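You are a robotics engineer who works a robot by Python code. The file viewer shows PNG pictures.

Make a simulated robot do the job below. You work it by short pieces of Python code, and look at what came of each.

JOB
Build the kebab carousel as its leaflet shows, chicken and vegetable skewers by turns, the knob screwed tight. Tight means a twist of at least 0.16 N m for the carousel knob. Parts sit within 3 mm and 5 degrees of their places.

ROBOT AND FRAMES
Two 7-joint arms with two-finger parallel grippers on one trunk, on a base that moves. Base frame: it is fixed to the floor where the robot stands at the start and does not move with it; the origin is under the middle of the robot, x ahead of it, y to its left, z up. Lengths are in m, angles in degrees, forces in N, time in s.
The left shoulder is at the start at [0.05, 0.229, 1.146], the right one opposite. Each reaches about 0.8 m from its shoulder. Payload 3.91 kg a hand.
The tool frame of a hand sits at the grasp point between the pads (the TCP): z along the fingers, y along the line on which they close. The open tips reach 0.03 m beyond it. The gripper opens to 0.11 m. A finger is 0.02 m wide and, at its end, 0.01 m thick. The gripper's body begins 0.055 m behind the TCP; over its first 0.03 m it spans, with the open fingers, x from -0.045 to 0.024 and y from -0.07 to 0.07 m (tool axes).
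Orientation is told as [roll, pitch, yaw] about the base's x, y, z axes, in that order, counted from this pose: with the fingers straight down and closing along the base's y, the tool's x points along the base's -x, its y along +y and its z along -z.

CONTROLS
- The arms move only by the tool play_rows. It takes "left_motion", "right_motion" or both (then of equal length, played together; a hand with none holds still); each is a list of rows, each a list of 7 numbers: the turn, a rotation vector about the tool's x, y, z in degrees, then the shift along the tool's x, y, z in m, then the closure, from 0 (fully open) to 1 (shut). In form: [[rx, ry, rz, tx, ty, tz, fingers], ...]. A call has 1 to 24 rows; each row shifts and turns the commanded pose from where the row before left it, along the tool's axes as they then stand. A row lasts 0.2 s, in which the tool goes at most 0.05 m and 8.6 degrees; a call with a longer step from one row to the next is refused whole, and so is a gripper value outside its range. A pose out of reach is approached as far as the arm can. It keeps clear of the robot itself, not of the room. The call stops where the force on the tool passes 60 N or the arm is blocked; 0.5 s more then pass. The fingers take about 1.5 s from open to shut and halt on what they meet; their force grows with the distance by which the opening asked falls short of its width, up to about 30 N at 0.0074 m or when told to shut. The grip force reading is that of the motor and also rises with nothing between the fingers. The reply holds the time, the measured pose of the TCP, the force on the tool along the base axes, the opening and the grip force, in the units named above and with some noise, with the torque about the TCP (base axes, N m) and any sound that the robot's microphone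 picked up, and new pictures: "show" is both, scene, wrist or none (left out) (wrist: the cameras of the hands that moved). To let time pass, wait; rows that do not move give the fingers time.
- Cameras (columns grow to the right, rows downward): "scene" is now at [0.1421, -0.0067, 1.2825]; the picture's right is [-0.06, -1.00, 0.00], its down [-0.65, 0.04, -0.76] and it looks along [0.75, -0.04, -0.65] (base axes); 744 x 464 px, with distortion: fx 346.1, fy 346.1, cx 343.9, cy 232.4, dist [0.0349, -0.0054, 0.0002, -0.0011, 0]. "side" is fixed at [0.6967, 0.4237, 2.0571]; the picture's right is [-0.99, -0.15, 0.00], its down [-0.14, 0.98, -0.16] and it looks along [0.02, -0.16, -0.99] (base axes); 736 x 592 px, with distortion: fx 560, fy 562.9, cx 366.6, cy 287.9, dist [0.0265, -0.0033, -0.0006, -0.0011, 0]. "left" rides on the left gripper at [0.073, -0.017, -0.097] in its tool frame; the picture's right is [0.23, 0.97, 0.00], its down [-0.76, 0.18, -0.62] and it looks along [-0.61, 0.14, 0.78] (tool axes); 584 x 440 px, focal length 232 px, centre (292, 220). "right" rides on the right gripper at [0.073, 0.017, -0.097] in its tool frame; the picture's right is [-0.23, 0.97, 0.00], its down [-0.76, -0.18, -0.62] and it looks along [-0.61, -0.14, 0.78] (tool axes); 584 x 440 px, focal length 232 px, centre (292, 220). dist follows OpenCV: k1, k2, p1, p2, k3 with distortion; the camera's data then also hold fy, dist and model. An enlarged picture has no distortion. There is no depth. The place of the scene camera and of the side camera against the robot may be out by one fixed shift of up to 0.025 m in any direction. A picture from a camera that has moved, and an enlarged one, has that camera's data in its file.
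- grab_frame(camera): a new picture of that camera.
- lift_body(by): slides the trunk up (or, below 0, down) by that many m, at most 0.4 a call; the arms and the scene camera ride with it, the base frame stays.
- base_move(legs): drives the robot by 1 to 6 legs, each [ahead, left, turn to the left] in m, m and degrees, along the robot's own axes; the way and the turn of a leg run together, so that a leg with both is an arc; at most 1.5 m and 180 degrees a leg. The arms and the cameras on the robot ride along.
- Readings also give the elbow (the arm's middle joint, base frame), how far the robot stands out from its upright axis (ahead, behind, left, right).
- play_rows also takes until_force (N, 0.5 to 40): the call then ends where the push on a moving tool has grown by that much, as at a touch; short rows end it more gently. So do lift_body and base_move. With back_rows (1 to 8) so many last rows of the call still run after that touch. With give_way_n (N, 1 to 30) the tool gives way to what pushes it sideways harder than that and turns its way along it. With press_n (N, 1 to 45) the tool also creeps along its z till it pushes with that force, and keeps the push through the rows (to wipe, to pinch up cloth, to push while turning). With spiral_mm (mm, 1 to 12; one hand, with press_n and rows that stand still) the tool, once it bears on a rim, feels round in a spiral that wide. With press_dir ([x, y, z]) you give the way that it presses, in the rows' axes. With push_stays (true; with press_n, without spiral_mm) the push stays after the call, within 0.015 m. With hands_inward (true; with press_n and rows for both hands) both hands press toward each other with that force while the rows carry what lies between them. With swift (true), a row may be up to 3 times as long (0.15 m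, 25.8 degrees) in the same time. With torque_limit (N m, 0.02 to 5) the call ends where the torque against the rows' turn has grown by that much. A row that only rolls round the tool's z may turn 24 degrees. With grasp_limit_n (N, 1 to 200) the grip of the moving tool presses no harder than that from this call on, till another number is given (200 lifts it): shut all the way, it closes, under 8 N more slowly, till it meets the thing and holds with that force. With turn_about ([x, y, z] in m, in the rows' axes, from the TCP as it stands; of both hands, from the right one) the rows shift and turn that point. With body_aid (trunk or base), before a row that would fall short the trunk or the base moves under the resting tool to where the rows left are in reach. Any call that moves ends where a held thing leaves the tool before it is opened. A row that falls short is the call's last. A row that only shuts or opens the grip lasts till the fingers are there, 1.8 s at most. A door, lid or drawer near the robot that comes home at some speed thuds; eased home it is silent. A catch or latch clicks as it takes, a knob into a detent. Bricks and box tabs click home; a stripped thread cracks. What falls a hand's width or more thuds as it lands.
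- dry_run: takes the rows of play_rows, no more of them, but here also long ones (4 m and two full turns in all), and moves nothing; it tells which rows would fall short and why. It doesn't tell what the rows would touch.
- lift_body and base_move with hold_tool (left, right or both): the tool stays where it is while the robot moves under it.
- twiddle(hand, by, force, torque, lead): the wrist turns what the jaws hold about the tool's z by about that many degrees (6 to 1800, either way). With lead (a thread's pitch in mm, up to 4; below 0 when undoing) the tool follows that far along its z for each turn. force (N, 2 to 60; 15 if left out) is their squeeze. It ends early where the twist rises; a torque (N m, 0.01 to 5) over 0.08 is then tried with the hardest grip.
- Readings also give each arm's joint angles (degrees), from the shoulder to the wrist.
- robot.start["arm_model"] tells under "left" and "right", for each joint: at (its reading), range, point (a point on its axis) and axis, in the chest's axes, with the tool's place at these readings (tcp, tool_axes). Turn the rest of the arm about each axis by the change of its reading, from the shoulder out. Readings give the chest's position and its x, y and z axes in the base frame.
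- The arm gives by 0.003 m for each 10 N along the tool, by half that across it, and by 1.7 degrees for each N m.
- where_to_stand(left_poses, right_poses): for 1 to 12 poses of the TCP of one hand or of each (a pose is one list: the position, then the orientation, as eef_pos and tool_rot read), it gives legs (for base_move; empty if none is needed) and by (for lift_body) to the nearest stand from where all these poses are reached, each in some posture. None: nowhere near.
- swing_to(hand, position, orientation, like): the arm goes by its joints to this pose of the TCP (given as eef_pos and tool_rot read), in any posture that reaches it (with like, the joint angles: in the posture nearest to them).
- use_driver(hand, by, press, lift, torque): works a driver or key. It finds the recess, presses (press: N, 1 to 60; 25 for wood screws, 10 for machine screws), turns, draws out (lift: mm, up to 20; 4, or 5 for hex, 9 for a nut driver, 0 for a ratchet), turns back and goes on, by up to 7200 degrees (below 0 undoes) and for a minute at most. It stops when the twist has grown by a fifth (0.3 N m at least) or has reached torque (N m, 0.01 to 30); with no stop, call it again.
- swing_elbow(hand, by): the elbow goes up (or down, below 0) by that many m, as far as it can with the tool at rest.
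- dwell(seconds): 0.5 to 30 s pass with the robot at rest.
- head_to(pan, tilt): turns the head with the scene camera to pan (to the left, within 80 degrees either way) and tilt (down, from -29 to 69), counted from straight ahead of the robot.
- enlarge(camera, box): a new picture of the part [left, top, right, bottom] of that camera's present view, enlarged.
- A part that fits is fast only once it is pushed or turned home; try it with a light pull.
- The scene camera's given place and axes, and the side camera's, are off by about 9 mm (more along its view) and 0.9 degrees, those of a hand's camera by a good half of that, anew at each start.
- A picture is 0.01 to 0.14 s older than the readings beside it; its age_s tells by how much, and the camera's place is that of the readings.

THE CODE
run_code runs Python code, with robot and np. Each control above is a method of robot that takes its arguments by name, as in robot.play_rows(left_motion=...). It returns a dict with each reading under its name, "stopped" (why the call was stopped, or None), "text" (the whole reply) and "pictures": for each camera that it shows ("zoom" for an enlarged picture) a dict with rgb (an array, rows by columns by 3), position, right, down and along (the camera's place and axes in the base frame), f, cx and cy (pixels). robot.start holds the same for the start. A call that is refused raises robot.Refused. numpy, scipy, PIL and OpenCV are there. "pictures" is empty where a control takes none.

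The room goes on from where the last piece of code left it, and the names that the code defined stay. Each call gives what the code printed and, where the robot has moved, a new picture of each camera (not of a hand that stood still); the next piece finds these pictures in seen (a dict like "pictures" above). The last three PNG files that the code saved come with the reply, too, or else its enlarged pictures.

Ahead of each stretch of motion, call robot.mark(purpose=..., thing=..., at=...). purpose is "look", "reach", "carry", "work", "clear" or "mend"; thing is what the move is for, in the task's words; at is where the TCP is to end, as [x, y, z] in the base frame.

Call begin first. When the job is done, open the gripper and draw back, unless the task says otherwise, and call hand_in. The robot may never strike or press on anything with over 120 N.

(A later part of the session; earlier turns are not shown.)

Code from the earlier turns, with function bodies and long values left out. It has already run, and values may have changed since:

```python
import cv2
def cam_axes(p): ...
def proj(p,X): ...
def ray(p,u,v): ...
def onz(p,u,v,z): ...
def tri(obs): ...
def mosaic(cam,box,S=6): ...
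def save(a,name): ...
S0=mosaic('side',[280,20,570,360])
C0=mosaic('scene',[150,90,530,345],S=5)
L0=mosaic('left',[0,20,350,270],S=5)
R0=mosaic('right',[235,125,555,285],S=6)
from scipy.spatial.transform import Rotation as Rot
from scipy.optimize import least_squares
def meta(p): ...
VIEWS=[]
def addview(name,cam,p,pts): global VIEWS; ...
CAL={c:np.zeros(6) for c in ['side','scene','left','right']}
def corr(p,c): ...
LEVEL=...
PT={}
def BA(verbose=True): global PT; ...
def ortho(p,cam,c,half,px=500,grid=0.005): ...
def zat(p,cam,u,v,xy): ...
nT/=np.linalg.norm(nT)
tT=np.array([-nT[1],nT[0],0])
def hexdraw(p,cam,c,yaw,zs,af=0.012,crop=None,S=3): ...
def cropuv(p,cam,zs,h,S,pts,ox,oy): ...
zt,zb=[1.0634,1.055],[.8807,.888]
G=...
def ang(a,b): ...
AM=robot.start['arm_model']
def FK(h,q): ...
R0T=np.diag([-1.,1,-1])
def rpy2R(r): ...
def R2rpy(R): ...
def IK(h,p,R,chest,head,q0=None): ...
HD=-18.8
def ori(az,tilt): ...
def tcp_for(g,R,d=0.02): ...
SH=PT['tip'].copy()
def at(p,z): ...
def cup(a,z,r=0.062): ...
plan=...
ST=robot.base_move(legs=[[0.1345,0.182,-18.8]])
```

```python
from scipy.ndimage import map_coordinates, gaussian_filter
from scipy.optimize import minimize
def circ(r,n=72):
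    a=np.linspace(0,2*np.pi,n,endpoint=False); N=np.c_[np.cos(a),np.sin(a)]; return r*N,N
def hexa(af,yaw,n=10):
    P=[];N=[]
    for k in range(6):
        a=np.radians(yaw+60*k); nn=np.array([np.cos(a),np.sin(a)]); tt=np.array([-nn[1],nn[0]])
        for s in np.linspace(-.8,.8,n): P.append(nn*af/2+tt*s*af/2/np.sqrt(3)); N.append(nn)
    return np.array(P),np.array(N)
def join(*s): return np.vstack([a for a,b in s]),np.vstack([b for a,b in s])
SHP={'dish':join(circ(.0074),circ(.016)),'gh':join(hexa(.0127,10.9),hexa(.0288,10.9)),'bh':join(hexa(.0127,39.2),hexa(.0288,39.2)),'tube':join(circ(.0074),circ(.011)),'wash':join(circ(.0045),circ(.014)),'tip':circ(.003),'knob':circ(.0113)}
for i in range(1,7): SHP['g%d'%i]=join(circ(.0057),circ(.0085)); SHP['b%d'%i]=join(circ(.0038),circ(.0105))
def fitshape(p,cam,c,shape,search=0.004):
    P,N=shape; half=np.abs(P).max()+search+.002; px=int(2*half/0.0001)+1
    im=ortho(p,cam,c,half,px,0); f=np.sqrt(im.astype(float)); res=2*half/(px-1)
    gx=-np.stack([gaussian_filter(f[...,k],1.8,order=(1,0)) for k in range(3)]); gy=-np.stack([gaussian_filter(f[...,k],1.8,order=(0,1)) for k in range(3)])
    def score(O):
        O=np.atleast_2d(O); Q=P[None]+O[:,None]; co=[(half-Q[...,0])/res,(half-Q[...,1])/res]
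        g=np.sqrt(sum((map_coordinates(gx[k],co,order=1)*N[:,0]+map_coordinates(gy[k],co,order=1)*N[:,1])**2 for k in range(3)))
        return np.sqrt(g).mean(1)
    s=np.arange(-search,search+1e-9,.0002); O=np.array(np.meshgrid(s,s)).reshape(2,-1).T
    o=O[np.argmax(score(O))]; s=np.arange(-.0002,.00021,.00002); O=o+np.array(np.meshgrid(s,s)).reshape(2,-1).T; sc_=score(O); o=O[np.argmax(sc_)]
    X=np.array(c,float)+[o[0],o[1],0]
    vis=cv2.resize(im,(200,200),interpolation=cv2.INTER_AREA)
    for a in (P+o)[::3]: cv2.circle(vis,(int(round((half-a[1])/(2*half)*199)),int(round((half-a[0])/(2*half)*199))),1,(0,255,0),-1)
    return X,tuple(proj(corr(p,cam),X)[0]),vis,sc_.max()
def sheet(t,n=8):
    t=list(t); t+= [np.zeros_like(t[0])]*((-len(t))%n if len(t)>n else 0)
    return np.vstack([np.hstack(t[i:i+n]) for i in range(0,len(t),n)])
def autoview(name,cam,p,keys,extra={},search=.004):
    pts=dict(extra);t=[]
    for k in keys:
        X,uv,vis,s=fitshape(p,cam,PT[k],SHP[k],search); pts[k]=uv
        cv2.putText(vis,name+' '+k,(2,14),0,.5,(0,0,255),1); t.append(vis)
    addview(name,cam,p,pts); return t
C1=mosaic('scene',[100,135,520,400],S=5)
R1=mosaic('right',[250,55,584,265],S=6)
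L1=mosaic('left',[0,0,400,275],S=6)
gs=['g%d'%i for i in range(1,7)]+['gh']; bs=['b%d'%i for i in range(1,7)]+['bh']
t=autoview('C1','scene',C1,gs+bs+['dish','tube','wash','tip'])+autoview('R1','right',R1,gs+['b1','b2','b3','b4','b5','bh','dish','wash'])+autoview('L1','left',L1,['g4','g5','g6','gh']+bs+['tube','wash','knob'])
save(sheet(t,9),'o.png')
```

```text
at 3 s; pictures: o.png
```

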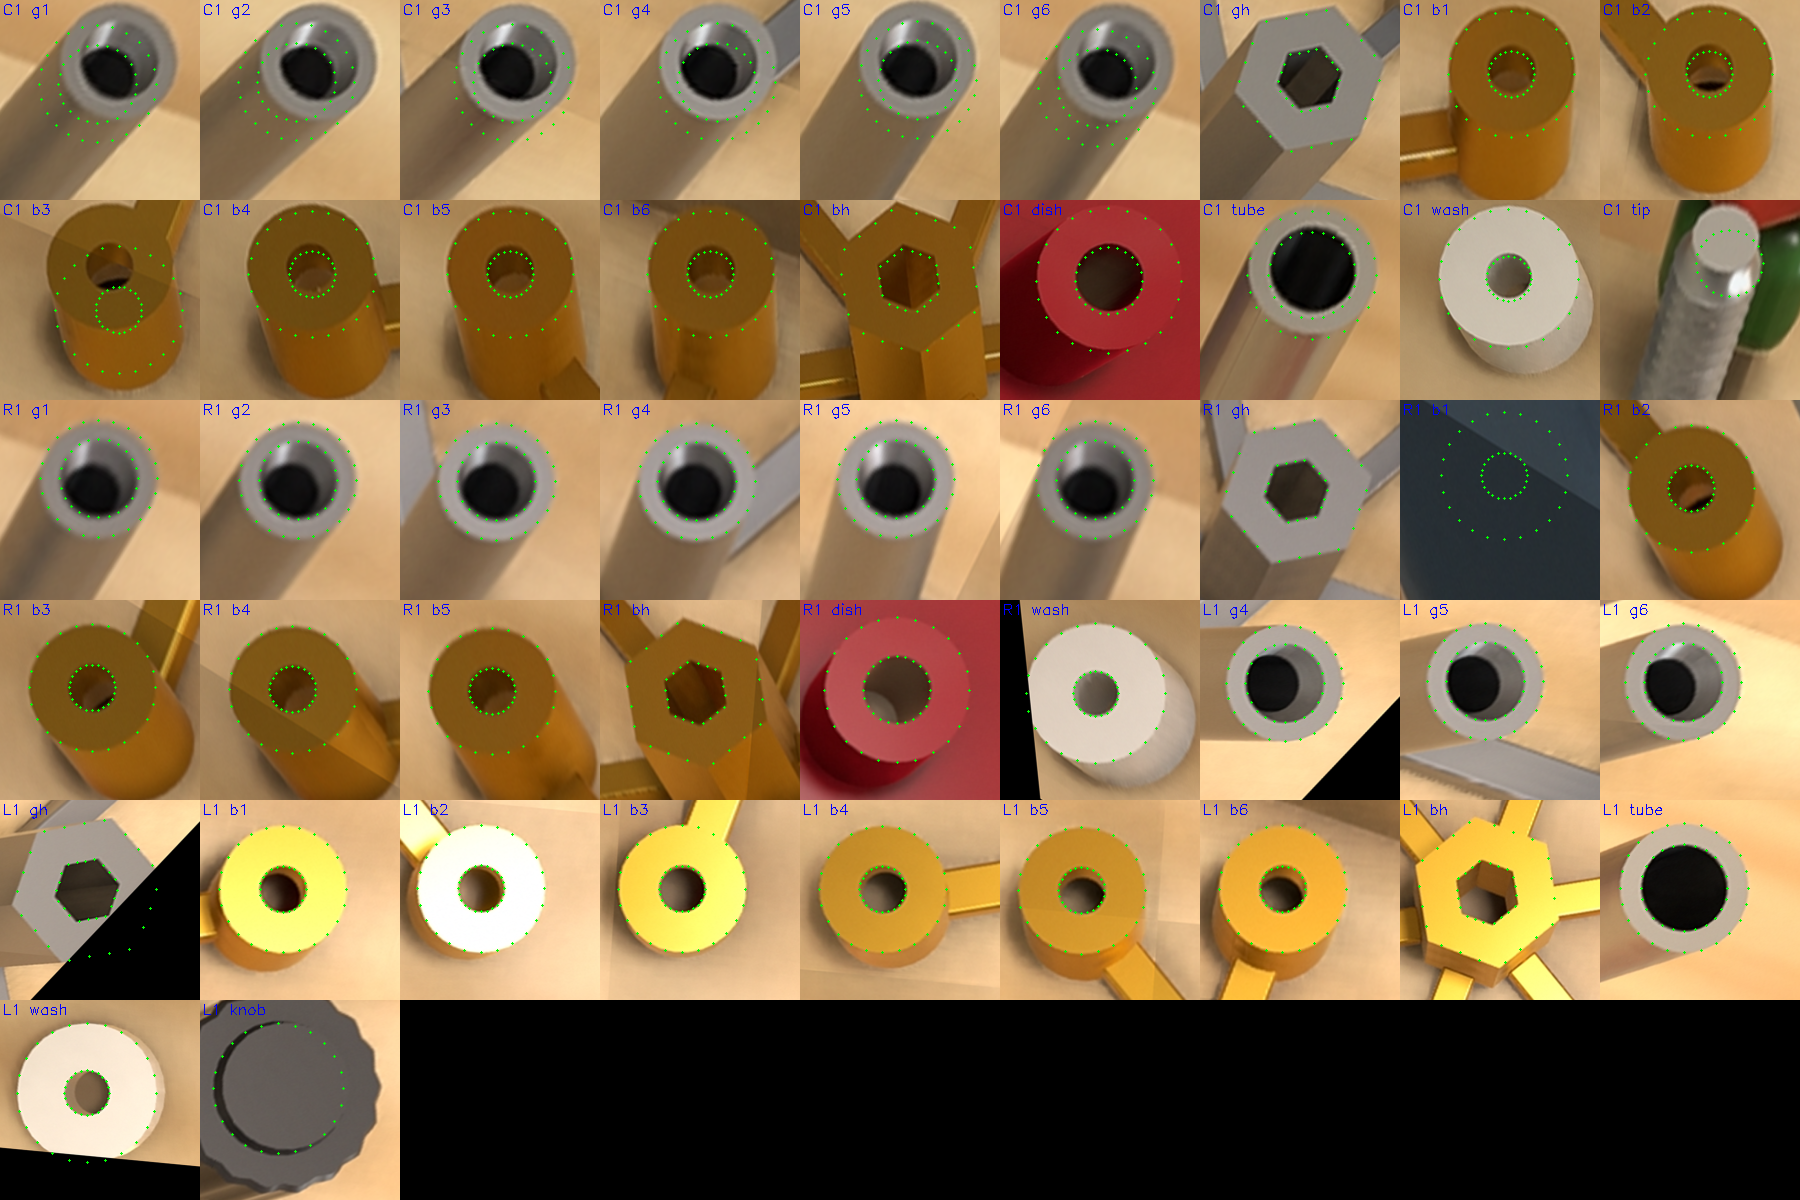

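```python
t=autoview('C1','scene',C1,gs+bs+['dish','tube','wash','tip'],search=.008)
autoview('R1','right',R1,gs+['b2','b3','b4','b5','bh','dish','wash']);autoview('L1','left',L1,['g4','g5','g6','gh']+bs+['tube','wash'])
for nm,cam,p in [('S0','side',S0),('C0','scene',C0),('L0','left',L0),('R0','right',R0)]:
    old=[v for v in VIEWS if v['name']==nm][0]['pts']
    autoview(nm,cam,p,[k for k in old if k in SHP and k!='knob'],extra=old,search=.001)
save(sheet(t,9),'o.png')
BA()
```

```text
cost 57.69652634677816
side [-0.0117  0.0134 -0.0002 -0.0002  0.0038 -0.0101] sd [0.0038 0.0034 0.005  0.0019 0.0026 0.0029]
scene [-0.0046  0.002   0.0099 -0.0035  0.0005  0.0134] sd [0.0021 0.0023 0.0025 0.0016 0.0024 0.0022]
left [-0.0003  0.0025 -0.0031  0.0024 -0.0021 -0.0051] sd [0.0024 0.002  0.0024 0.0016 0.0023 0.0025]
right [-0.0036 -0.0017  0.0029 -0.0025 -0.0044  0.0005] sd [0.0016 0.002  0.0024 0.0018 0.0024 0.0025]
C1 rms 0.44 {}
R1 rms 0.16 {}
L1 rms 0.34 {}
S0 rms 0.4 {}
C0 rms 0.85 {'k2': [-2.6, 1.3]}
L0 rms 0.61 {}
R0 rms 0.62 {}
g1 [ 0.7077 -0.2536  0.8858] [0.0013 0.0011 0.0031]
g2 [ 0.6461 -0.2654  0.8858] [0.0011 0.0011 0.0031]
g3 [ 0.6052 -0.2181  0.8858] [0.0011 0.0011 0.0031]
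g4 [ 0.6258 -0.1589  0.8858] [0.0012 0.0012 0.0031]
g5 [ 0.6872 -0.1471  0.8858] [0.0013 0.0013 0.0031]
g6 [ 0.7283 -0.1945  0.8857] [0.0014 0.0013 0.0031]
gh [ 0.6668 -0.2063  0.8856] [0.0012 0.0012 0.0031]
b1 [0.7287 0.0974 0.8723] [0.0018 0.0022 0.003 ]
b2 [0.6702 0.1197 0.8723] [0.0017 0.0023 0.003 ]
b3 [0.6602 0.1815 0.8724] [0.0019 0.0025 0.003 ]
b4 [0.7087 0.2211 0.8724] [0.002  0.0027 0.003 ]
b5 [0.7673 0.1988 0.8724] [0.0021 0.0026 0.003 ]
b6 [0.7772 0.137  0.8723] [0.002  0.0024 0.003 ]
bh [0.7187 0.1593 0.8805] [0.0019 0.0024 0.003 ]
dish [ 0.4912 -0.1836  0.8815] [0.0011 0.0012 0.0031]
tube [ 0.7317 -0.1223  0.9788] [0.0014 0.0014 0.0029]
wash [0.6118 0.2727 0.8687] [0.002  0.0029 0.003 ]
tip [0.5406 0.0293 1.0807] [0.0014 0.0019 0.0027]
knob [ 0.7032 -0.0291  0.8808] [0.0016 0.0017 0.0031]
v3 [ 0.7575 -0.0463  1.0263] [0.0016 0.0017 0.0028]
v2 [0.7757 0.0075 1.0264] [0.0018 0.0019 0.0028]
v1 [0.7941 0.0611 1.0264] [0.0019 0.0021 0.0028]
c3 [0.8122 0.1144 1.0264] [0.002  0.0023 0.0028]
c2 [0.8304 0.1682 1.0263] [0.0022 0.0025 0.0028]
c1 [0.8483 0.2217 1.0264] [0.0023 0.0028 0.0028]
k1 [ 0.357  -0.2547  0.8583] [0.0013 0.0012 0.0033]
k2 [ 0.6982 -0.3714  0.8585] [0.0013 0.0011 0.0033]
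rk1 [ 0.73  -0.065  0.882] [0.0016 0.0017 0.0031]
rk2 [0.8376 0.2538 0.8822] [0.0024 0.0029 0.0031]
at 3 s; pictures: o.png
```

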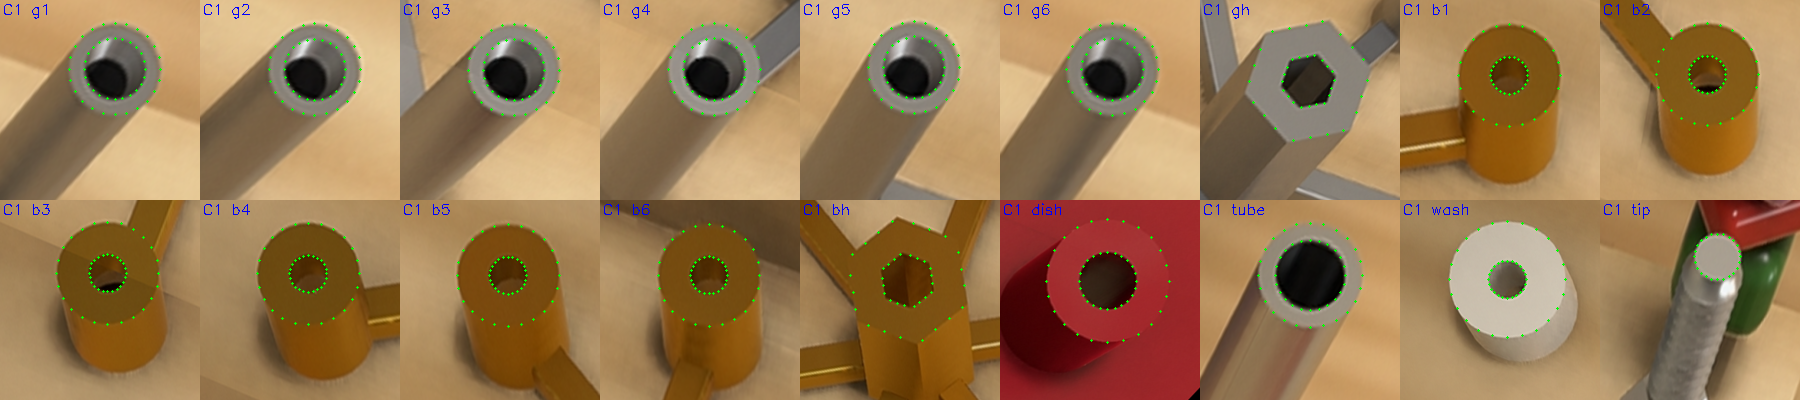

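```python
def zoom(cam,uv,S=6):
    W,H={'left':(584,440),'right':(584,440),'scene':(744,464),'side':(736,592)}[cam]
    w,h=int(W/S),int(H/S); x0=int(np.clip(uv[0]-w/2,0,W-w)); y0=int(np.clip(uv[1]-h/2,0,H-h))
    return robot.enlarge(camera=cam,box=[x0,y0,x0+w,y0+h])['pictures']['zoom']
def look(cam,X,S=6):
    b=robot.grab_frame(camera=cam)['pictures'][cam]; return zoom(cam,proj(corr(b,cam),X)[0],S)
def pose(h,st=None):
    st=st or ST; return np.array(st[h+'_eef_pos']),rpy2R(st[h+'_tool_rot'])
for h,ps in [('left',[(robot.start,L0),(ST,L1)]),('right',[(robot.start,R0),(ST,R1)])]:
    for st,p in ps:
        P,R=pose(h,st); print(h,R.T@(p['position']-P),(cam_axes(p)@R).ravel())
FZ={};t=[]
for h,uvs in [('right',[(203,205),(402,160)]),('left',[(200,160),(385,205)])]:
    P,R=pose(h)
    for s,uv in zip((-1,1),uvs):
        z=zoom(h,uv); FZ[h,s]=z; im=(255*(z['rgb']/255.)**.6).astype(np.uint8)
        for x in (-.01,.01):
            for zz in (.03,.02,.01):
                u=proj(corr(z,h),P+R@[x,s*.055,zz])[0]; cv2.circle(im,tuple(np.round(u).astype(int).tolist()),2,(255,0,0),-1)
        t.append(im)
save(sheet(t,2),'o.png')
```

```text
left [ 0.0748 -0.0177 -0.0966] [ 0.2271  0.9739  0.0008 -0.7596  0.1777 -0.6257 -0.6095  0.1415  0.7801]
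left [ 0.0749 -0.0148 -0.0971] [ 0.2262  0.974   0.0027 -0.7605  0.1783 -0.6243 -0.6087  0.1392  0.7812]
right [ 0.0733  0.0175 -0.0984] [-0.2296  0.9733 -0.0006 -0.7617 -0.1802 -0.6224 -0.6059 -0.1424  0.7827]
right [ 0.0723  0.0168 -0.0974] [-0.227   0.9739  0.0019 -0.7623 -0.1765 -0.6227 -0.6061 -0.1427  0.7825]
at 3 s; pictures: o.png
```

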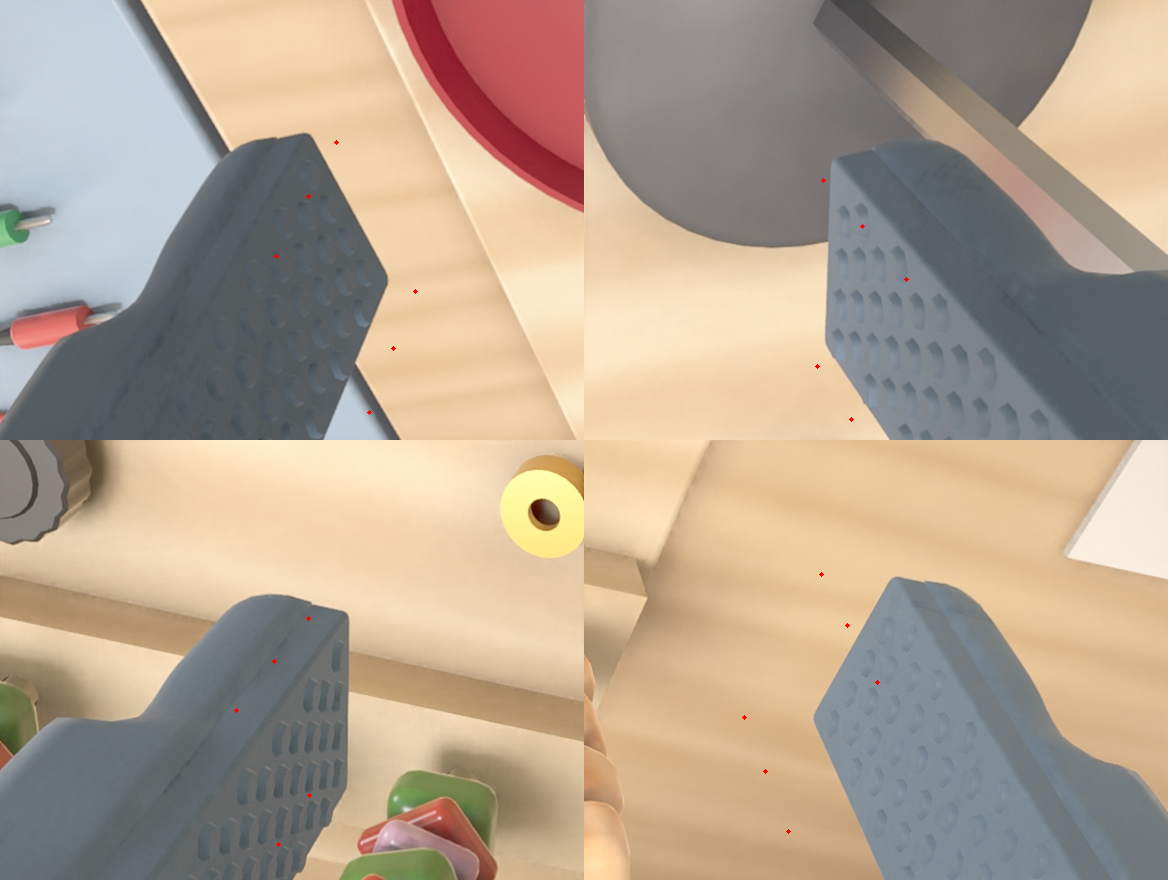

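```python
for a,b,c in [(L0,R0,C0),(L1,R1,C1)]:
    A=cam_axes(corr(c,np.zeros(6)))
    print(A@(a['position']-c['position']),A@(b['position']-c['position']),np.degrees(Rot.from_matrix(A@cam_axes(a).T).as_rotvec()),np.degrees(Rot.from_matrix(A@cam_axes(b).T).as_rotvec()))
print(meta(C1)); print(meta(L1)); print(meta(R1)); print(meta(seen['side']))
```

```text
[-0.1962 -0.1253  0.2503] [ 0.1179 -0.0667  0.0908] [-16.9046  15.2807 166.4702] [ -10.1814  -15.9959 -171.8774]
[-0.1978 -0.1247  0.2496] [ 0.1181 -0.0666  0.0905] [-16.9373  15.3644 166.4081] [ -10.1586  -15.9928 -171.9549]
{'position': array([0.296 , 0.1046, 1.2825]), 'right': array([-0.3779, -0.9258,  0.0001]), 'down': array([-0.606 ,  0.2473, -0.756 ]), 'along': array([ 0.6999, -0.2858, -0.6545]), 'f': 1730.5, 'cx': 1219.5, 'cy': 487.0, 'age_s': 0.037}
{'position': array([0.621 , 0.1856, 1.2134]), 'right': array([ 0.0963,  0.9953, -0.0006]), 'down': array([ 0.7783, -0.075 ,  0.6233]), 'along': array([ 0.6204, -0.0605, -0.782 ]), 'f': 1395.0, 'cx': 1752.0, 'cy': 1320.0, 'age_s': 0.022}
{'position': array([ 0.3551, -0.0471,  1.2736]), 'right': array([ 0.5287,  0.8488, -0.0002]), 'down': array([ 0.6644, -0.4138,  0.6224]), 'along': array([ 0.5282, -0.3291, -0.7827]), 'f': 1395.0, 'cx': 252.0, 'cy': 990.0, 'age_s': 0.025}
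{'position': array([0.6967, 0.4237, 2.0571]), 'right': array([-0.9892, -0.1464,  0.    ]), 'down': array([-0.1445,  0.9763, -0.1608]), 'along': array([ 0.0235, -0.1591, -0.987 ]), 'f': 560.0, 'cx': 366.6, 'cy': 287.9, 'fy': 562.9, 'dist': array([ 0.0265, -0.0033, -0.0006, -0.0011,  0.    ]), 'model': 'radial', 'age_s': 0.035}
at 3 s; pictures: none, as the robot has not moved
```

```python
def mount(h):
    s=1 if h=='right' else -1
    al=np.array([-0.6065,-s*0.142,0.7823]); al/=np.linalg.norm(al); r=np.array([al[1],-al[0],0]); r/=np.linalg.norm(r)
    return np.array([0.073,s*0.017,-0.097]),np.array([r,np.cross(al,r),al])
def intool(p,h):
    q=meta(p); m,A=mount(h); q['position']=m; q['right'],q['down'],q['along']=A
    if 'rgb' in p: q['rgb']=p['rgb']
    return q
def toolfrom(p,h):
    m,A=mount(h); R=cam_axes(corr(p,np.zeros(6))).T@A; return p['position']-R@m,R
FOBS=[('right',-1,1,(309,133)),('right',-1,-1,(389,280)),('right',1,1,(832-584,159)),('right',1,-1,(825-584,344)),('left',-1,1,(349,612-440)),('left',-1,-1,(347,786-440)),('left',1,1,(893-584,576-440)),('left',1,-1,(813-584,719-440))]
FOBS=[(h,s,x,meta(intool(FZ[h,s],h)),uv) for h,s,x,uv in FOBS]
CAL['scene0']=CAL['scene'].copy()
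[v for v in VIEWS if v['name']=='C0'][0]['cam']='scene0'
EV={}
def BA(verbose=True):
    global PT,FD
    cnt={}
    for v in VIEWS:
        for k in v['pts']: cnt[k]=cnt.get(k,0)+1
    names=[k for k in cnt if cnt[k]>=2]; cams=list(CAL)
    X0=[PT[k] if k in PT else tri([(corr(v['p'],v['cam']),*v['pts'][k]) for v in VIEWS if k in v['pts']])[0] for k in names]
    nv=len(VIEWS); nc=len(cams); f0=np.array([.01,.055,.03])
    x0=np.r_[np.concatenate([CAL[c] for c in cams]),np.zeros(6*nv),np.ravel(X0),f0]
    def res(x,det=False):
        r=[(x[-3:]-f0)/[.0005,.0005,.0007]];D={}
        P=dict(zip(names,x[6*nc+6*nv:-3].reshape(-1,3)))
        for i,c in enumerate(cams):
            s=np.array([.003,.003,.004,.005,.005,.005]) if c in('left','right') else np.array([.012,.012,.015,.01,.01,.01])
            r.append(x[6*i:6*i+6]/s)
        i,j=cams.index('scene'),cams.index('scene0'); r.append((x[6*i:6*i+6]-x[6*j:6*j+6])/[.003,.003,.003,.0005,.0005,.0005])
        D['f']={}
        for h,s,xs,q,uv in FOBS:
            i=cams.index(h); d=proj(corr(q,x[6*i:6*i+6]),x[-3:]*[xs,s,1])[0]-uv; r.append(d/2); D['f'][h,s,xs]=np.round(d,1).tolist()
        for j,v in enumerate(VIEWS):
            i=cams.index(v['cam']); e=x[6*nc+6*j:6*nc+6*j+6]
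            r.append(e/np.array([.0007]*3+[.0012]*3)*(100 if v['cam']=='side' else 1))
            q=corr(v['p'],x[6*i:6*i+6]+e); ks=[k for k in v['pts'] if k in P]
            if not ks: continue
            d=proj(q,[P[k] for k in ks])-np.array([v['pts'][k] for k in ks])
            D[v['name']]=dict(zip(ks,np.round(d,1).tolist())); r.append((d/np.array([.6 if k in SHP else 1.3 for k in ks])[:,None]).ravel())
        for g in LEVEL:
            z=np.array([P[k][2] for k in g if k in P])
            if len(z)>1: r.append((z-z.mean())/.0002)
        return (P,D) if det else np.concatenate(r)
    s=least_squares(res,x0,x_scale=0.001,loss='soft_l1',f_scale=2.5)
    for i,c in enumerate(cams): CAL[c]=s.x[6*i:6*i+6]
    for j,v in enumerate(VIEWS): EV[v['name']]=s.x[6*nc+6*j:6*nc+6*j+6]
    P,D=res(s.x,True); PT.update(P); FD=s.x[-3:]
    sd=np.sqrt(np.diag(np.linalg.inv(s.jac.T@s.jac)))
    print('cost',round(s.cost,1),FD)
    for i,c in enumerate(cams): print(c,CAL[c],'sd',sd[6*i:6*i+6])
    for n in D: print(n,'rms',round(float(np.sqrt(np.mean(np.square(list(D[n].values()))))),2),EV.get(n),{k:d for k,d in D[n].items() if np.hypot(*d)>2.5})
    for i,k in enumerate(names):
        if verbose is True or k in verbose: print(k,PT[k],sd[6*nc+6*nv+3*i:][:3])
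BA(['dish','tip','gh','tube','bh','wash','knob','k1','c1'])
print([np.round(ang(*k),4) for k in [('g1','g4'),('g6','g3'),('g5','g2'),('b1','b4'),('b6','b3'),('b5','b2')]])
```

```text
cost 34.7 [0.0096 0.0554 0.0298]
side [-0.0142  0.0094  0.0129  0.0004  0.0073 -0.01  ] sd [0.0024 0.0016 0.0022 0.0014 0.002  0.0013]
scene [-0.0035  0.002   0.0147 -0.0037  0.0002  0.0121] sd [0.001  0.0011 0.0014 0.0016 0.0016 0.0013]
left [-0.0039  0.0018  0.0002  0.0044 -0.0038 -0.0053] sd [0.0003 0.0005 0.0013 0.0016 0.0016 0.0012]
right [-0.0024  0.0001  0.0069 -0.0023 -0.006  -0.0004] sd [0.0003 0.0005 0.0012 0.0017 0.0015 0.0011]
scene0 [-0.0015 -0.0007  0.0176 -0.0037  0.0002  0.0121] sd [0.0011 0.0013 0.0014 0.0016 0.0016 0.0013]
f rms 0.6 None {}
C1 rms 0.08 [-0.0001  0.0001 -0.0001 -0.      0.0003  0.0001] {}
R1 rms 0.09 [ 0.     -0.0006  0.0004  0.0002 -0.0002  0.0001] {}
L1 rms 0.09 [-0.0007  0.0005 -0.0002 -0.0004 -0.0006  0.0002] {}
S0 rms 0.33 [-0.  0.  0.  0.  0. -0.] {}
C0 rms 0.54 [ 0.0001 -0.0001  0.0002 -0.0001 -0.0003  0.0003] {'knob': [-0.1, 3.0]}
L0 rms 0.09 [ 0.0008  0.0005 -0.0006  0.0003  0.0006 -0.0004] {}
R0 rms 0.46 [-0.0003 -0.0003  0.0003 -0.0001 -0.0001 -0.0007] {}
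gh [ 0.6663 -0.2061  0.8872] [0.0011 0.0008 0.0017]
bh [0.718  0.1554 0.8812] [0.0011 0.0006 0.0016]
dish [ 0.4926 -0.1836  0.8835] [0.0009 0.0007 0.0017]
tube [ 0.7308 -0.1231  0.9791] [0.0011 0.0007 0.0015]
wash [0.6123 0.2678 0.8694] [0.001  0.0007 0.0016]
tip [0.5424 0.0267 1.0792] [0.0008 0.0005 0.0014]
knob [ 0.7025 -0.0309  0.8818] [0.0011 0.0006 0.0017]
c1 [0.8467 0.2172 1.0253] [0.0014 0.0008 0.0015]
k1 [ 0.3597 -0.2541  0.8605] [0.0009 0.0009 0.0019]
[array([-49.1168,   0.0619]), array([10.8997,  0.0619]), array([70.8585,  0.0619]), array([-80.8708,   0.062 ]), array([-20.8661,   0.0619]), array([39.1368,  0.0619])]
at 3 s; pictures: none, as the robot has not moved
```

```python
from scipy.spatial.transform import Slerp
CMD={}
for h,p in [('left',L1),('right',R1)]:
    P,R=toolfrom(p,h); print(h,P,R2rpy(R)); CMD[h]=[P,ori(-18.8,0),0.0]
def clo(w): return float(np.clip(1-w/0.11,0,1))
def path(h,wps,v=0.04,w=7.5,n=None,blend=0.03,ease=True):
    """wps: list of (p,R,closure); None keeps the last. Corners are rounded."""
    K=[list(CMD[h])]
    for wp in wps: K.append([K[-1][i] if wp[i] is None else (np.array(wp[i],float) if i<2 else wp[i]) for i in range(3)])
    P=np.array([k[0] for k in K]); RR=Rot.from_matrix([k[1] for k in K]); G=np.array([k[2] for k in K])
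    L=np.linalg.norm(np.diff(P,axis=0),axis=1)
    T=np.r_[0,np.cumsum([max(L[i]/v,np.degrees((RR[i].inv()*RR[i+1]).magnitude())/w,1e-3) for i in range(len(K)-1)])]
    sl=Slerp(T,RR); lin=lambda t:np.array([np.interp(t,T,P[:,k]) for k in range(3)])
    def pos(t):
        for i in range(1,len(K)-1):
            if min(L[i-1],L[i])<1e-5: continue
            a=min(.5,blend/L[i-1])*(T[i]-T[i-1]); b=min(.5,blend/L[i])*(T[i+1]-T[i])
            if T[i]-a<t<T[i]+b:
                u=(t-T[i]+a)/(a+b); return (1-u)**2*lin(T[i]-a)+2*u*(1-u)*P[i]+u*u*lin(T[i]+b)
        return lin(t)
    def prof(n):
        s=np.ones(n)
        if ease and n>=3: s[0]=.5; s[-1]=.35
        if ease and n>=5: s[-2]=.75
        return s
    if n is None:
        n=1
        while prof(n).sum()<T[-1]-1e-9: n+=1
    ts=np.minimum(np.cumsum(prof(n))/prof(n).sum()*T[-1],T[-1])
    return [(pos(t),sl(t).as_matrix(),float(np.interp(t,T,G))) for t in ts]
def torows(h,poses):
    p,R,_=CMD[h]; rows=[]
    for q,S,g in poses:
        rows.append(np.r_[np.degrees(Rot.from_matrix(R.T@S).as_rotvec()),R.T@(q-p),g].tolist()); p,R=q,S
    return rows
def report(hs):
    print('t',ST['t'],'stopped:',ST['stopped'],[l for l in ST['text'].split('\n') if l.split(':')[0] not in robot.start])
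    for h in hs:
        P,R=pose(h); print(h,P,ST[h+'_tool_rot'],'err',P-CMD[h][0],np.round(np.degrees(Rot.from_matrix(R@CMD[h][1].T).as_rotvec()),2),'F',ST[h+'_force'],'T',ST[h+'_ft_torque'],'w',ST[h+'_grip_width'],ST[h+'_finger_force'],'q',ST[h+'_joint angles'],'chest',ST['chest position'])
def play(left=None,right=None,**kw):
    global ST
    d={h:x for h,x in [('left',left),('right',right)] if x}
    ST=robot.play_rows(**{h+'_motion':torows(h,x) for h,x in d.items()},**kw)
    for h,x in d.items(): CMD[h]=list(x[-1])
    report(d)
    if ST['stopped']:
        for h in d: CMD[h][:2]=pose(h)
    return ST
def dry(h,poses): print(len(poses),robot.dry_run(**{h+'_motion':torows(h,poses)})['text'])
# rim of the dish
for r in (.093,.095,.097):
    o=[fitshape(p,c,at(PT['dish'],.881),join(circ(r),circ(r-.003)),.003) for p,c in [(S0,'side'),(C1,'scene'),(R1,'right')]]
    print(r,[round(a[3],3) for a in o],tri([(corr(p,c),*a[1]) for a,(p,c) in zip(o,[(S0,'side'),(C1,'scene'),(R1,'right')])]))
print('hub foot',zat(C0,'scene0',1495,1004,PT['dish']-.016*np.array([.89,-.45,0])))
Rd=ori(0,45); gd=tcp_for(at(PT['dish'],.8835),Rd,.018)
pp=path('right',[(gd+[0,0,.06],Rd,clo(.052))]); dry('right',pp)
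```

```text
left [0.6956 0.1782 1.1164] [ -0.0252  -0.038  -18.7054]
right [ 0.4187 -0.0866  1.1765] [  0.0009   0.0395 -18.7413]
0.093 [np.float64(0.417), np.float64(0.315), np.float64(0.415)] (array([ 0.4923, -0.1823,  0.8798]), [0.0018, 0.0011, 0.0016])
0.095 [np.float64(0.63), np.float64(0.443), np.float64(0.585)] (array([ 0.4926, -0.1839,  0.8766]), [0.0002, 0.0003, 0.0004])
0.097 [np.float64(0.528), np.float64(0.285), np.float64(0.358)] (array([ 0.4923, -0.1828,  0.8794]), [0.0014, 0.001, 0.0022])
hub foot [ 0.476  -0.1807  0.866 ]
8 every row is in reach
at 3 s; pictures: scene, side
```

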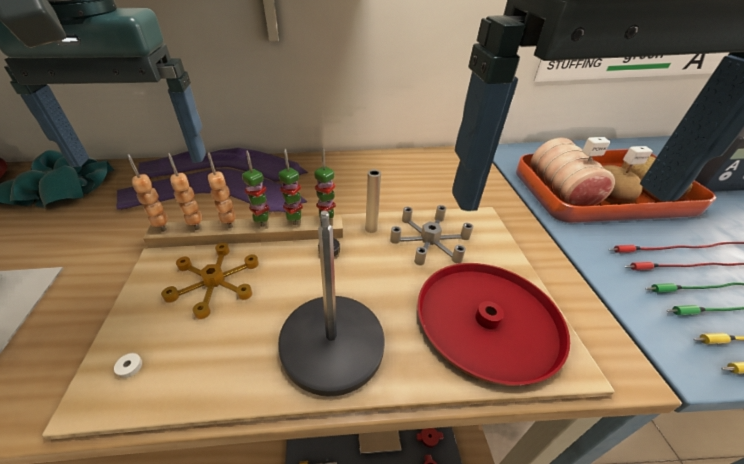

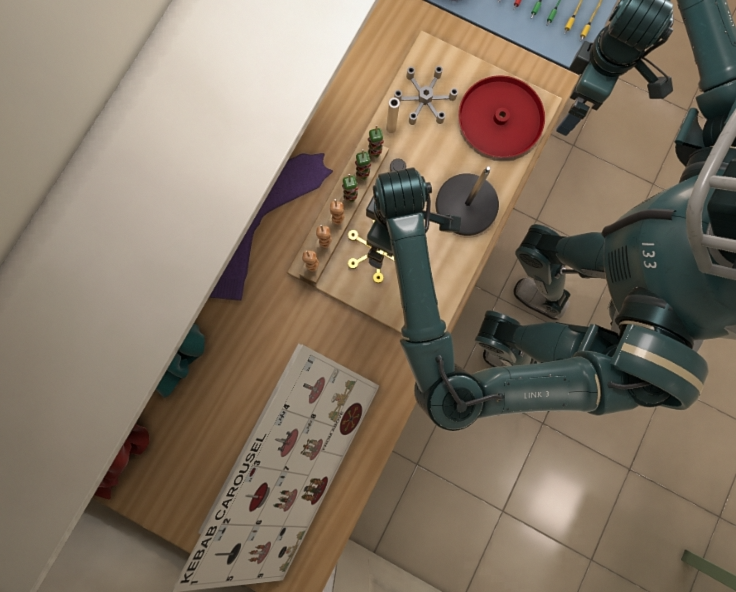

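```python
robot.mark(purpose='reach',thing='red dish',at=gd.tolist())
pp=path('right',[(gd+[0,0,.05],Rd,clo(.052))]); play(right=pp)
R2=mosaic('right',[120,60,584,330],S=4); save(R2,'r.png')
print(toolfrom(R2,'right')[0]-CMD['right'][0],R2rpy(toolfrom(R2,'right')[1]))
print({k:np.round(proj(corr(R2,'right'),PT[k])[0]).tolist() for k in PT})
```

```text
t 4.6 stopped: None ["right joints allow a turn about the tool's z of: [300.0, -60.0]"]
right [ 0.4786 -0.1853  0.9449] [-0.1, -44.9, 0.1] err [-0.0013 -0.0017 -0.0013] [-0.07  0.1   0.03] F [0.1, 0.3, 0.1] T [0.02, 0.03, -0.01] w 0.052 0.1 q [76.2, 76.4, -92.6, 140.5, -143.3, 54.7, -118.7] chest [0.1651, 0.1565, 1.1456]
[-0.0016  0.0004 -0.0018] [ -0.0697 -45.0024   0.0321]
{'g1': [596.0, 578.0], 'g2': [511.0, 554.0], 'g3': [621.0, 493.0], 'g4': [836.0, 470.0], 'g5': [872.0, 511.0], 'g6': [751.0, 558.0], 'gh': [698.0, 532.0], 'b1': [1548.0, 365.0], 'b2': [1782.0, 270.0], 'b3': [2081.0, 199.0], 'b4': [2030.0, 254.0], 'b5': [1769.0, 345.0], 'b6': [1568.0, 390.0], 'bh': [1782.0, 335.0], 'dish': [657.0, 230.0], 'tube': [979.0, 760.0], 'wash': [2911.0, -60.0], 'tip': [2393.0, 1343.0], 'knob': [1207.0, 440.0], 'v3': [1192.0, 847.0], 'v2': [1316.0, 822.0], 'v1': [1434.0, 798.0], 'c3': [1545.0, 776.0], 'c2': [1652.0, 755.0], 'c1': [1754.0, 735.0], 'k1': [-3880.0, -3202.0], 'k2': [298.0, 563.0], 'rk1': [1082.0, 484.0], 'rk2': [1763.0, 403.0]}
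at 5 s; pictures: scene, right, side, r.png
```

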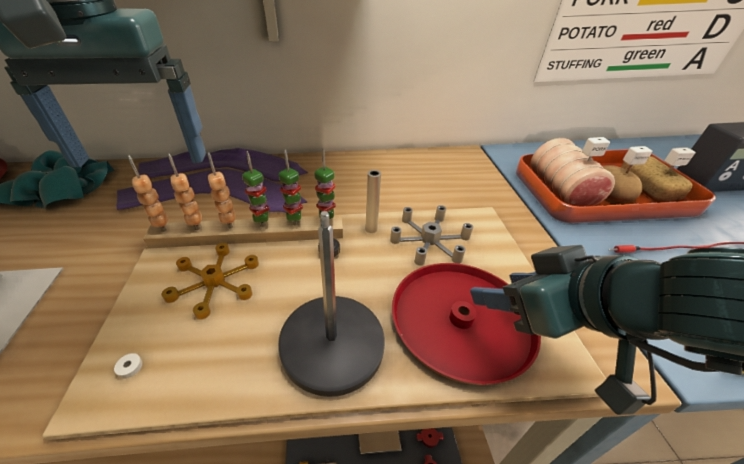

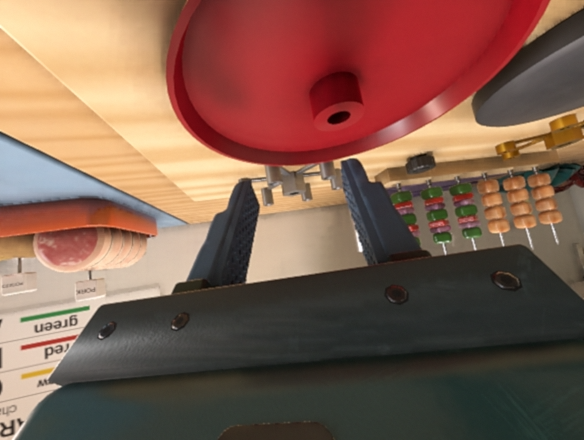

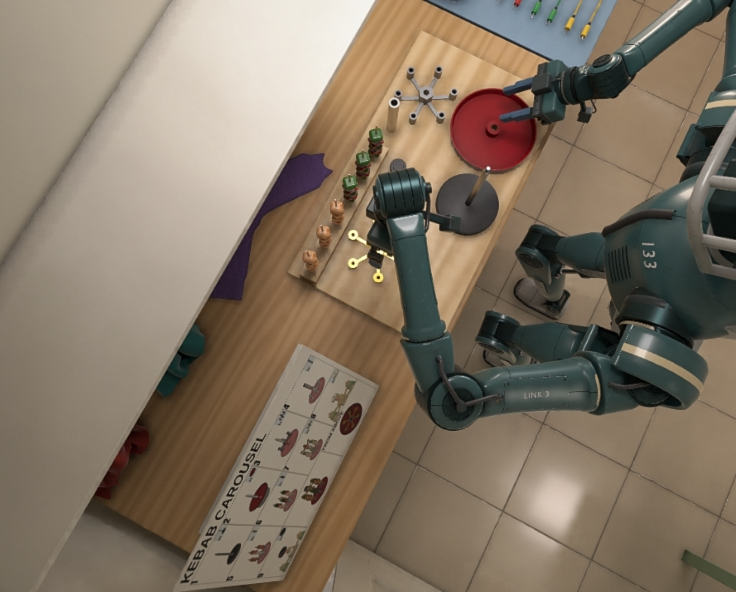

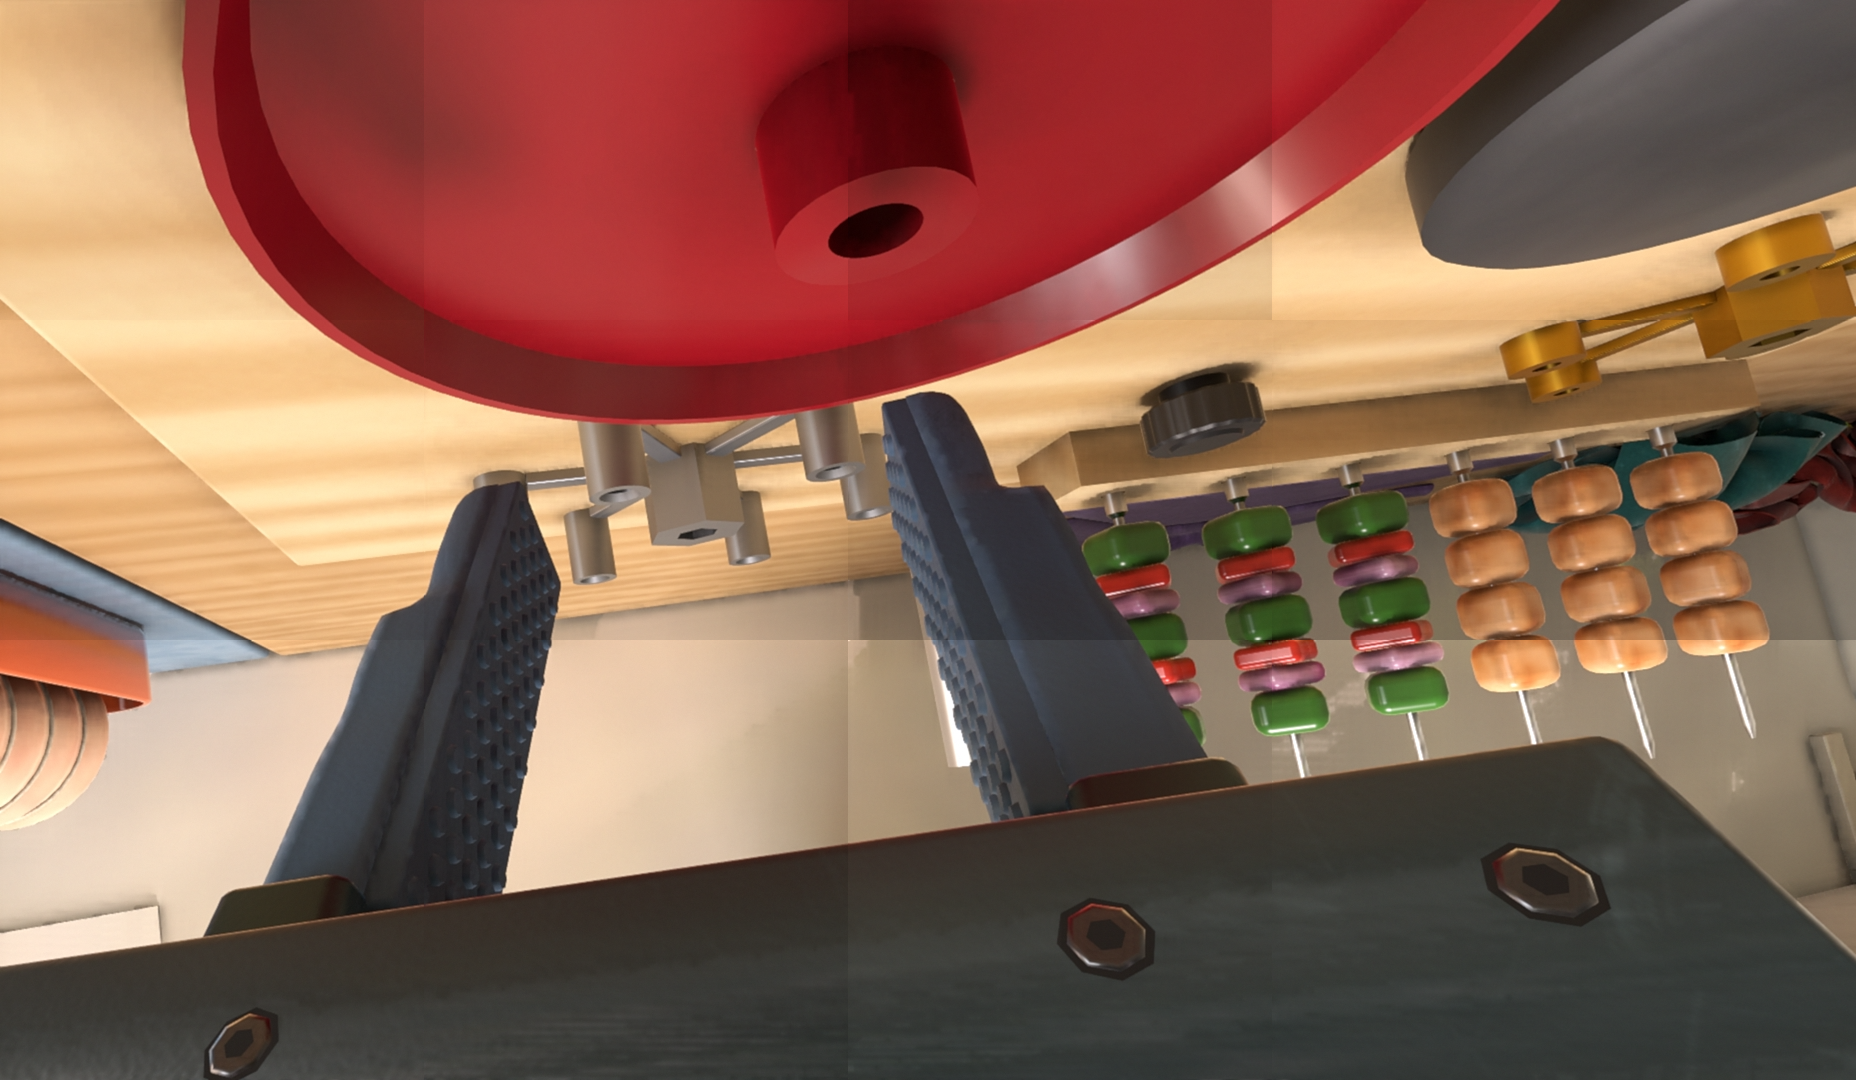

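```python
C2=mosaic('scene',[100,135,680,430],S=5)
SHP['dish2']=SHP['dish']; PT['dish2']=onz(corr(R2,'right'),876,230,PT['dish'][2]); print(PT['dish2'])
S2=mosaic('side',[380,50,620,240])
t=autoview('C2','scene',C2,gs+bs+['dish2','tube','wash','tip'])+autoview('S2','side',S2,gs+['dish2','tube','tip'])
t+=autoview('R2','right',R2,['dish2','gh','g3','g4'],extra=dict(k2=(297,565),c2=(1651,757),c1=(1753,738)),search=.006)
save(sheet(t,9),'o.png')
BA(['dish','dish2','tip','gh','tube','bh','wash','knob','k1','c1'])
save(C2['rgb'][450:,1750:],'a.png'); save(S2,'b.png')
```

```text
[ 0.5075 -0.151   0.8835]
cost 36.2 [0.0096 0.0554 0.0299]
side [-0.0142  0.0095  0.0131  0.0006  0.0075 -0.01  ] sd [0.002  0.0014 0.002  0.0012 0.0017 0.0011]
scene [-0.0034  0.0019  0.0144 -0.0039  0.0003  0.0121] sd [0.0008 0.0008 0.0011 0.0014 0.0014 0.0012]
left [-0.0039  0.0019 -0.      0.0045 -0.0037 -0.0053] sd [0.0003 0.0005 0.0009 0.0015 0.0014 0.0011]
right [-0.0024  0.0002  0.0067 -0.002  -0.0059 -0.0007] sd [0.0002 0.0005 0.0009 0.0015 0.0013 0.001 ]
scene0 [-0.0015 -0.0008  0.0173 -0.0039  0.0003  0.0121] sd [0.001  0.0011 0.0013 0.0014 0.0014 0.0012]
f rms 0.66 None {}
C1 rms 0.08 [-0.0001  0.0001 -0.0001 -0.      0.0002  0.    ] {}
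R1 rms 0.1 [-0.0001 -0.0005  0.0004  0.0001 -0.0003  0.0003] {}
L1 rms 0.09 [-0.0008  0.0005 -0.0002 -0.0004 -0.0007  0.0002] {}
S0 rms 0.34 [ 0. -0. -0.  0.  0. -0.] {}
C0 rms 0.54 [ 0.0001 -0.0001  0.0002 -0.0001 -0.0004  0.0002] {'knob': [-0.1, 3.0]}
L0 rms 0.1 [ 0.0007  0.0005 -0.0007  0.0003  0.0007 -0.0004] {}
R0 rms 0.46 [-0.0003 -0.0002  0.0003 -0.0002 -0.0002 -0.0005] {}
C2 rms 0.06 [-0.0001  0.     -0.     -0.      0.0002  0.0001] {}
S2 rms 0.11 [-0.  0.  0. -0. -0.  0.] {}
R2 rms 0.25 [ 0.0002 -0.0002  0.0001  0.0003  0.0003 -0.0005] {}
gh [ 0.6661 -0.2061  0.8875] [0.0008 0.0006 0.0009]
bh [0.7178 0.1553 0.8814] [0.0008 0.0006 0.0009]
dish [ 0.4924 -0.1836  0.8837] [0.0007 0.0005 0.0009]
tube [ 0.7306 -0.1231  0.9793] [0.0008 0.0005 0.0008]
wash [0.6121 0.2677 0.8696] [0.0008 0.0006 0.0009]
tip [0.5422 0.0267 1.0794] [0.0007 0.0004 0.0008]
knob [ 0.7023 -0.0309  0.8821] [0.0008 0.0005 0.0009]
c1 [0.8464 0.2171 1.0255] [0.001  0.0007 0.0009]
k1 [ 0.3596 -0.2541  0.8609] [0.0008 0.0007 0.0011]
dish2 [ 0.5069 -0.151   0.8837] [0.0007 0.0005 0.0009]
at 5 s; pictures: o.png, a.png, b.png
```

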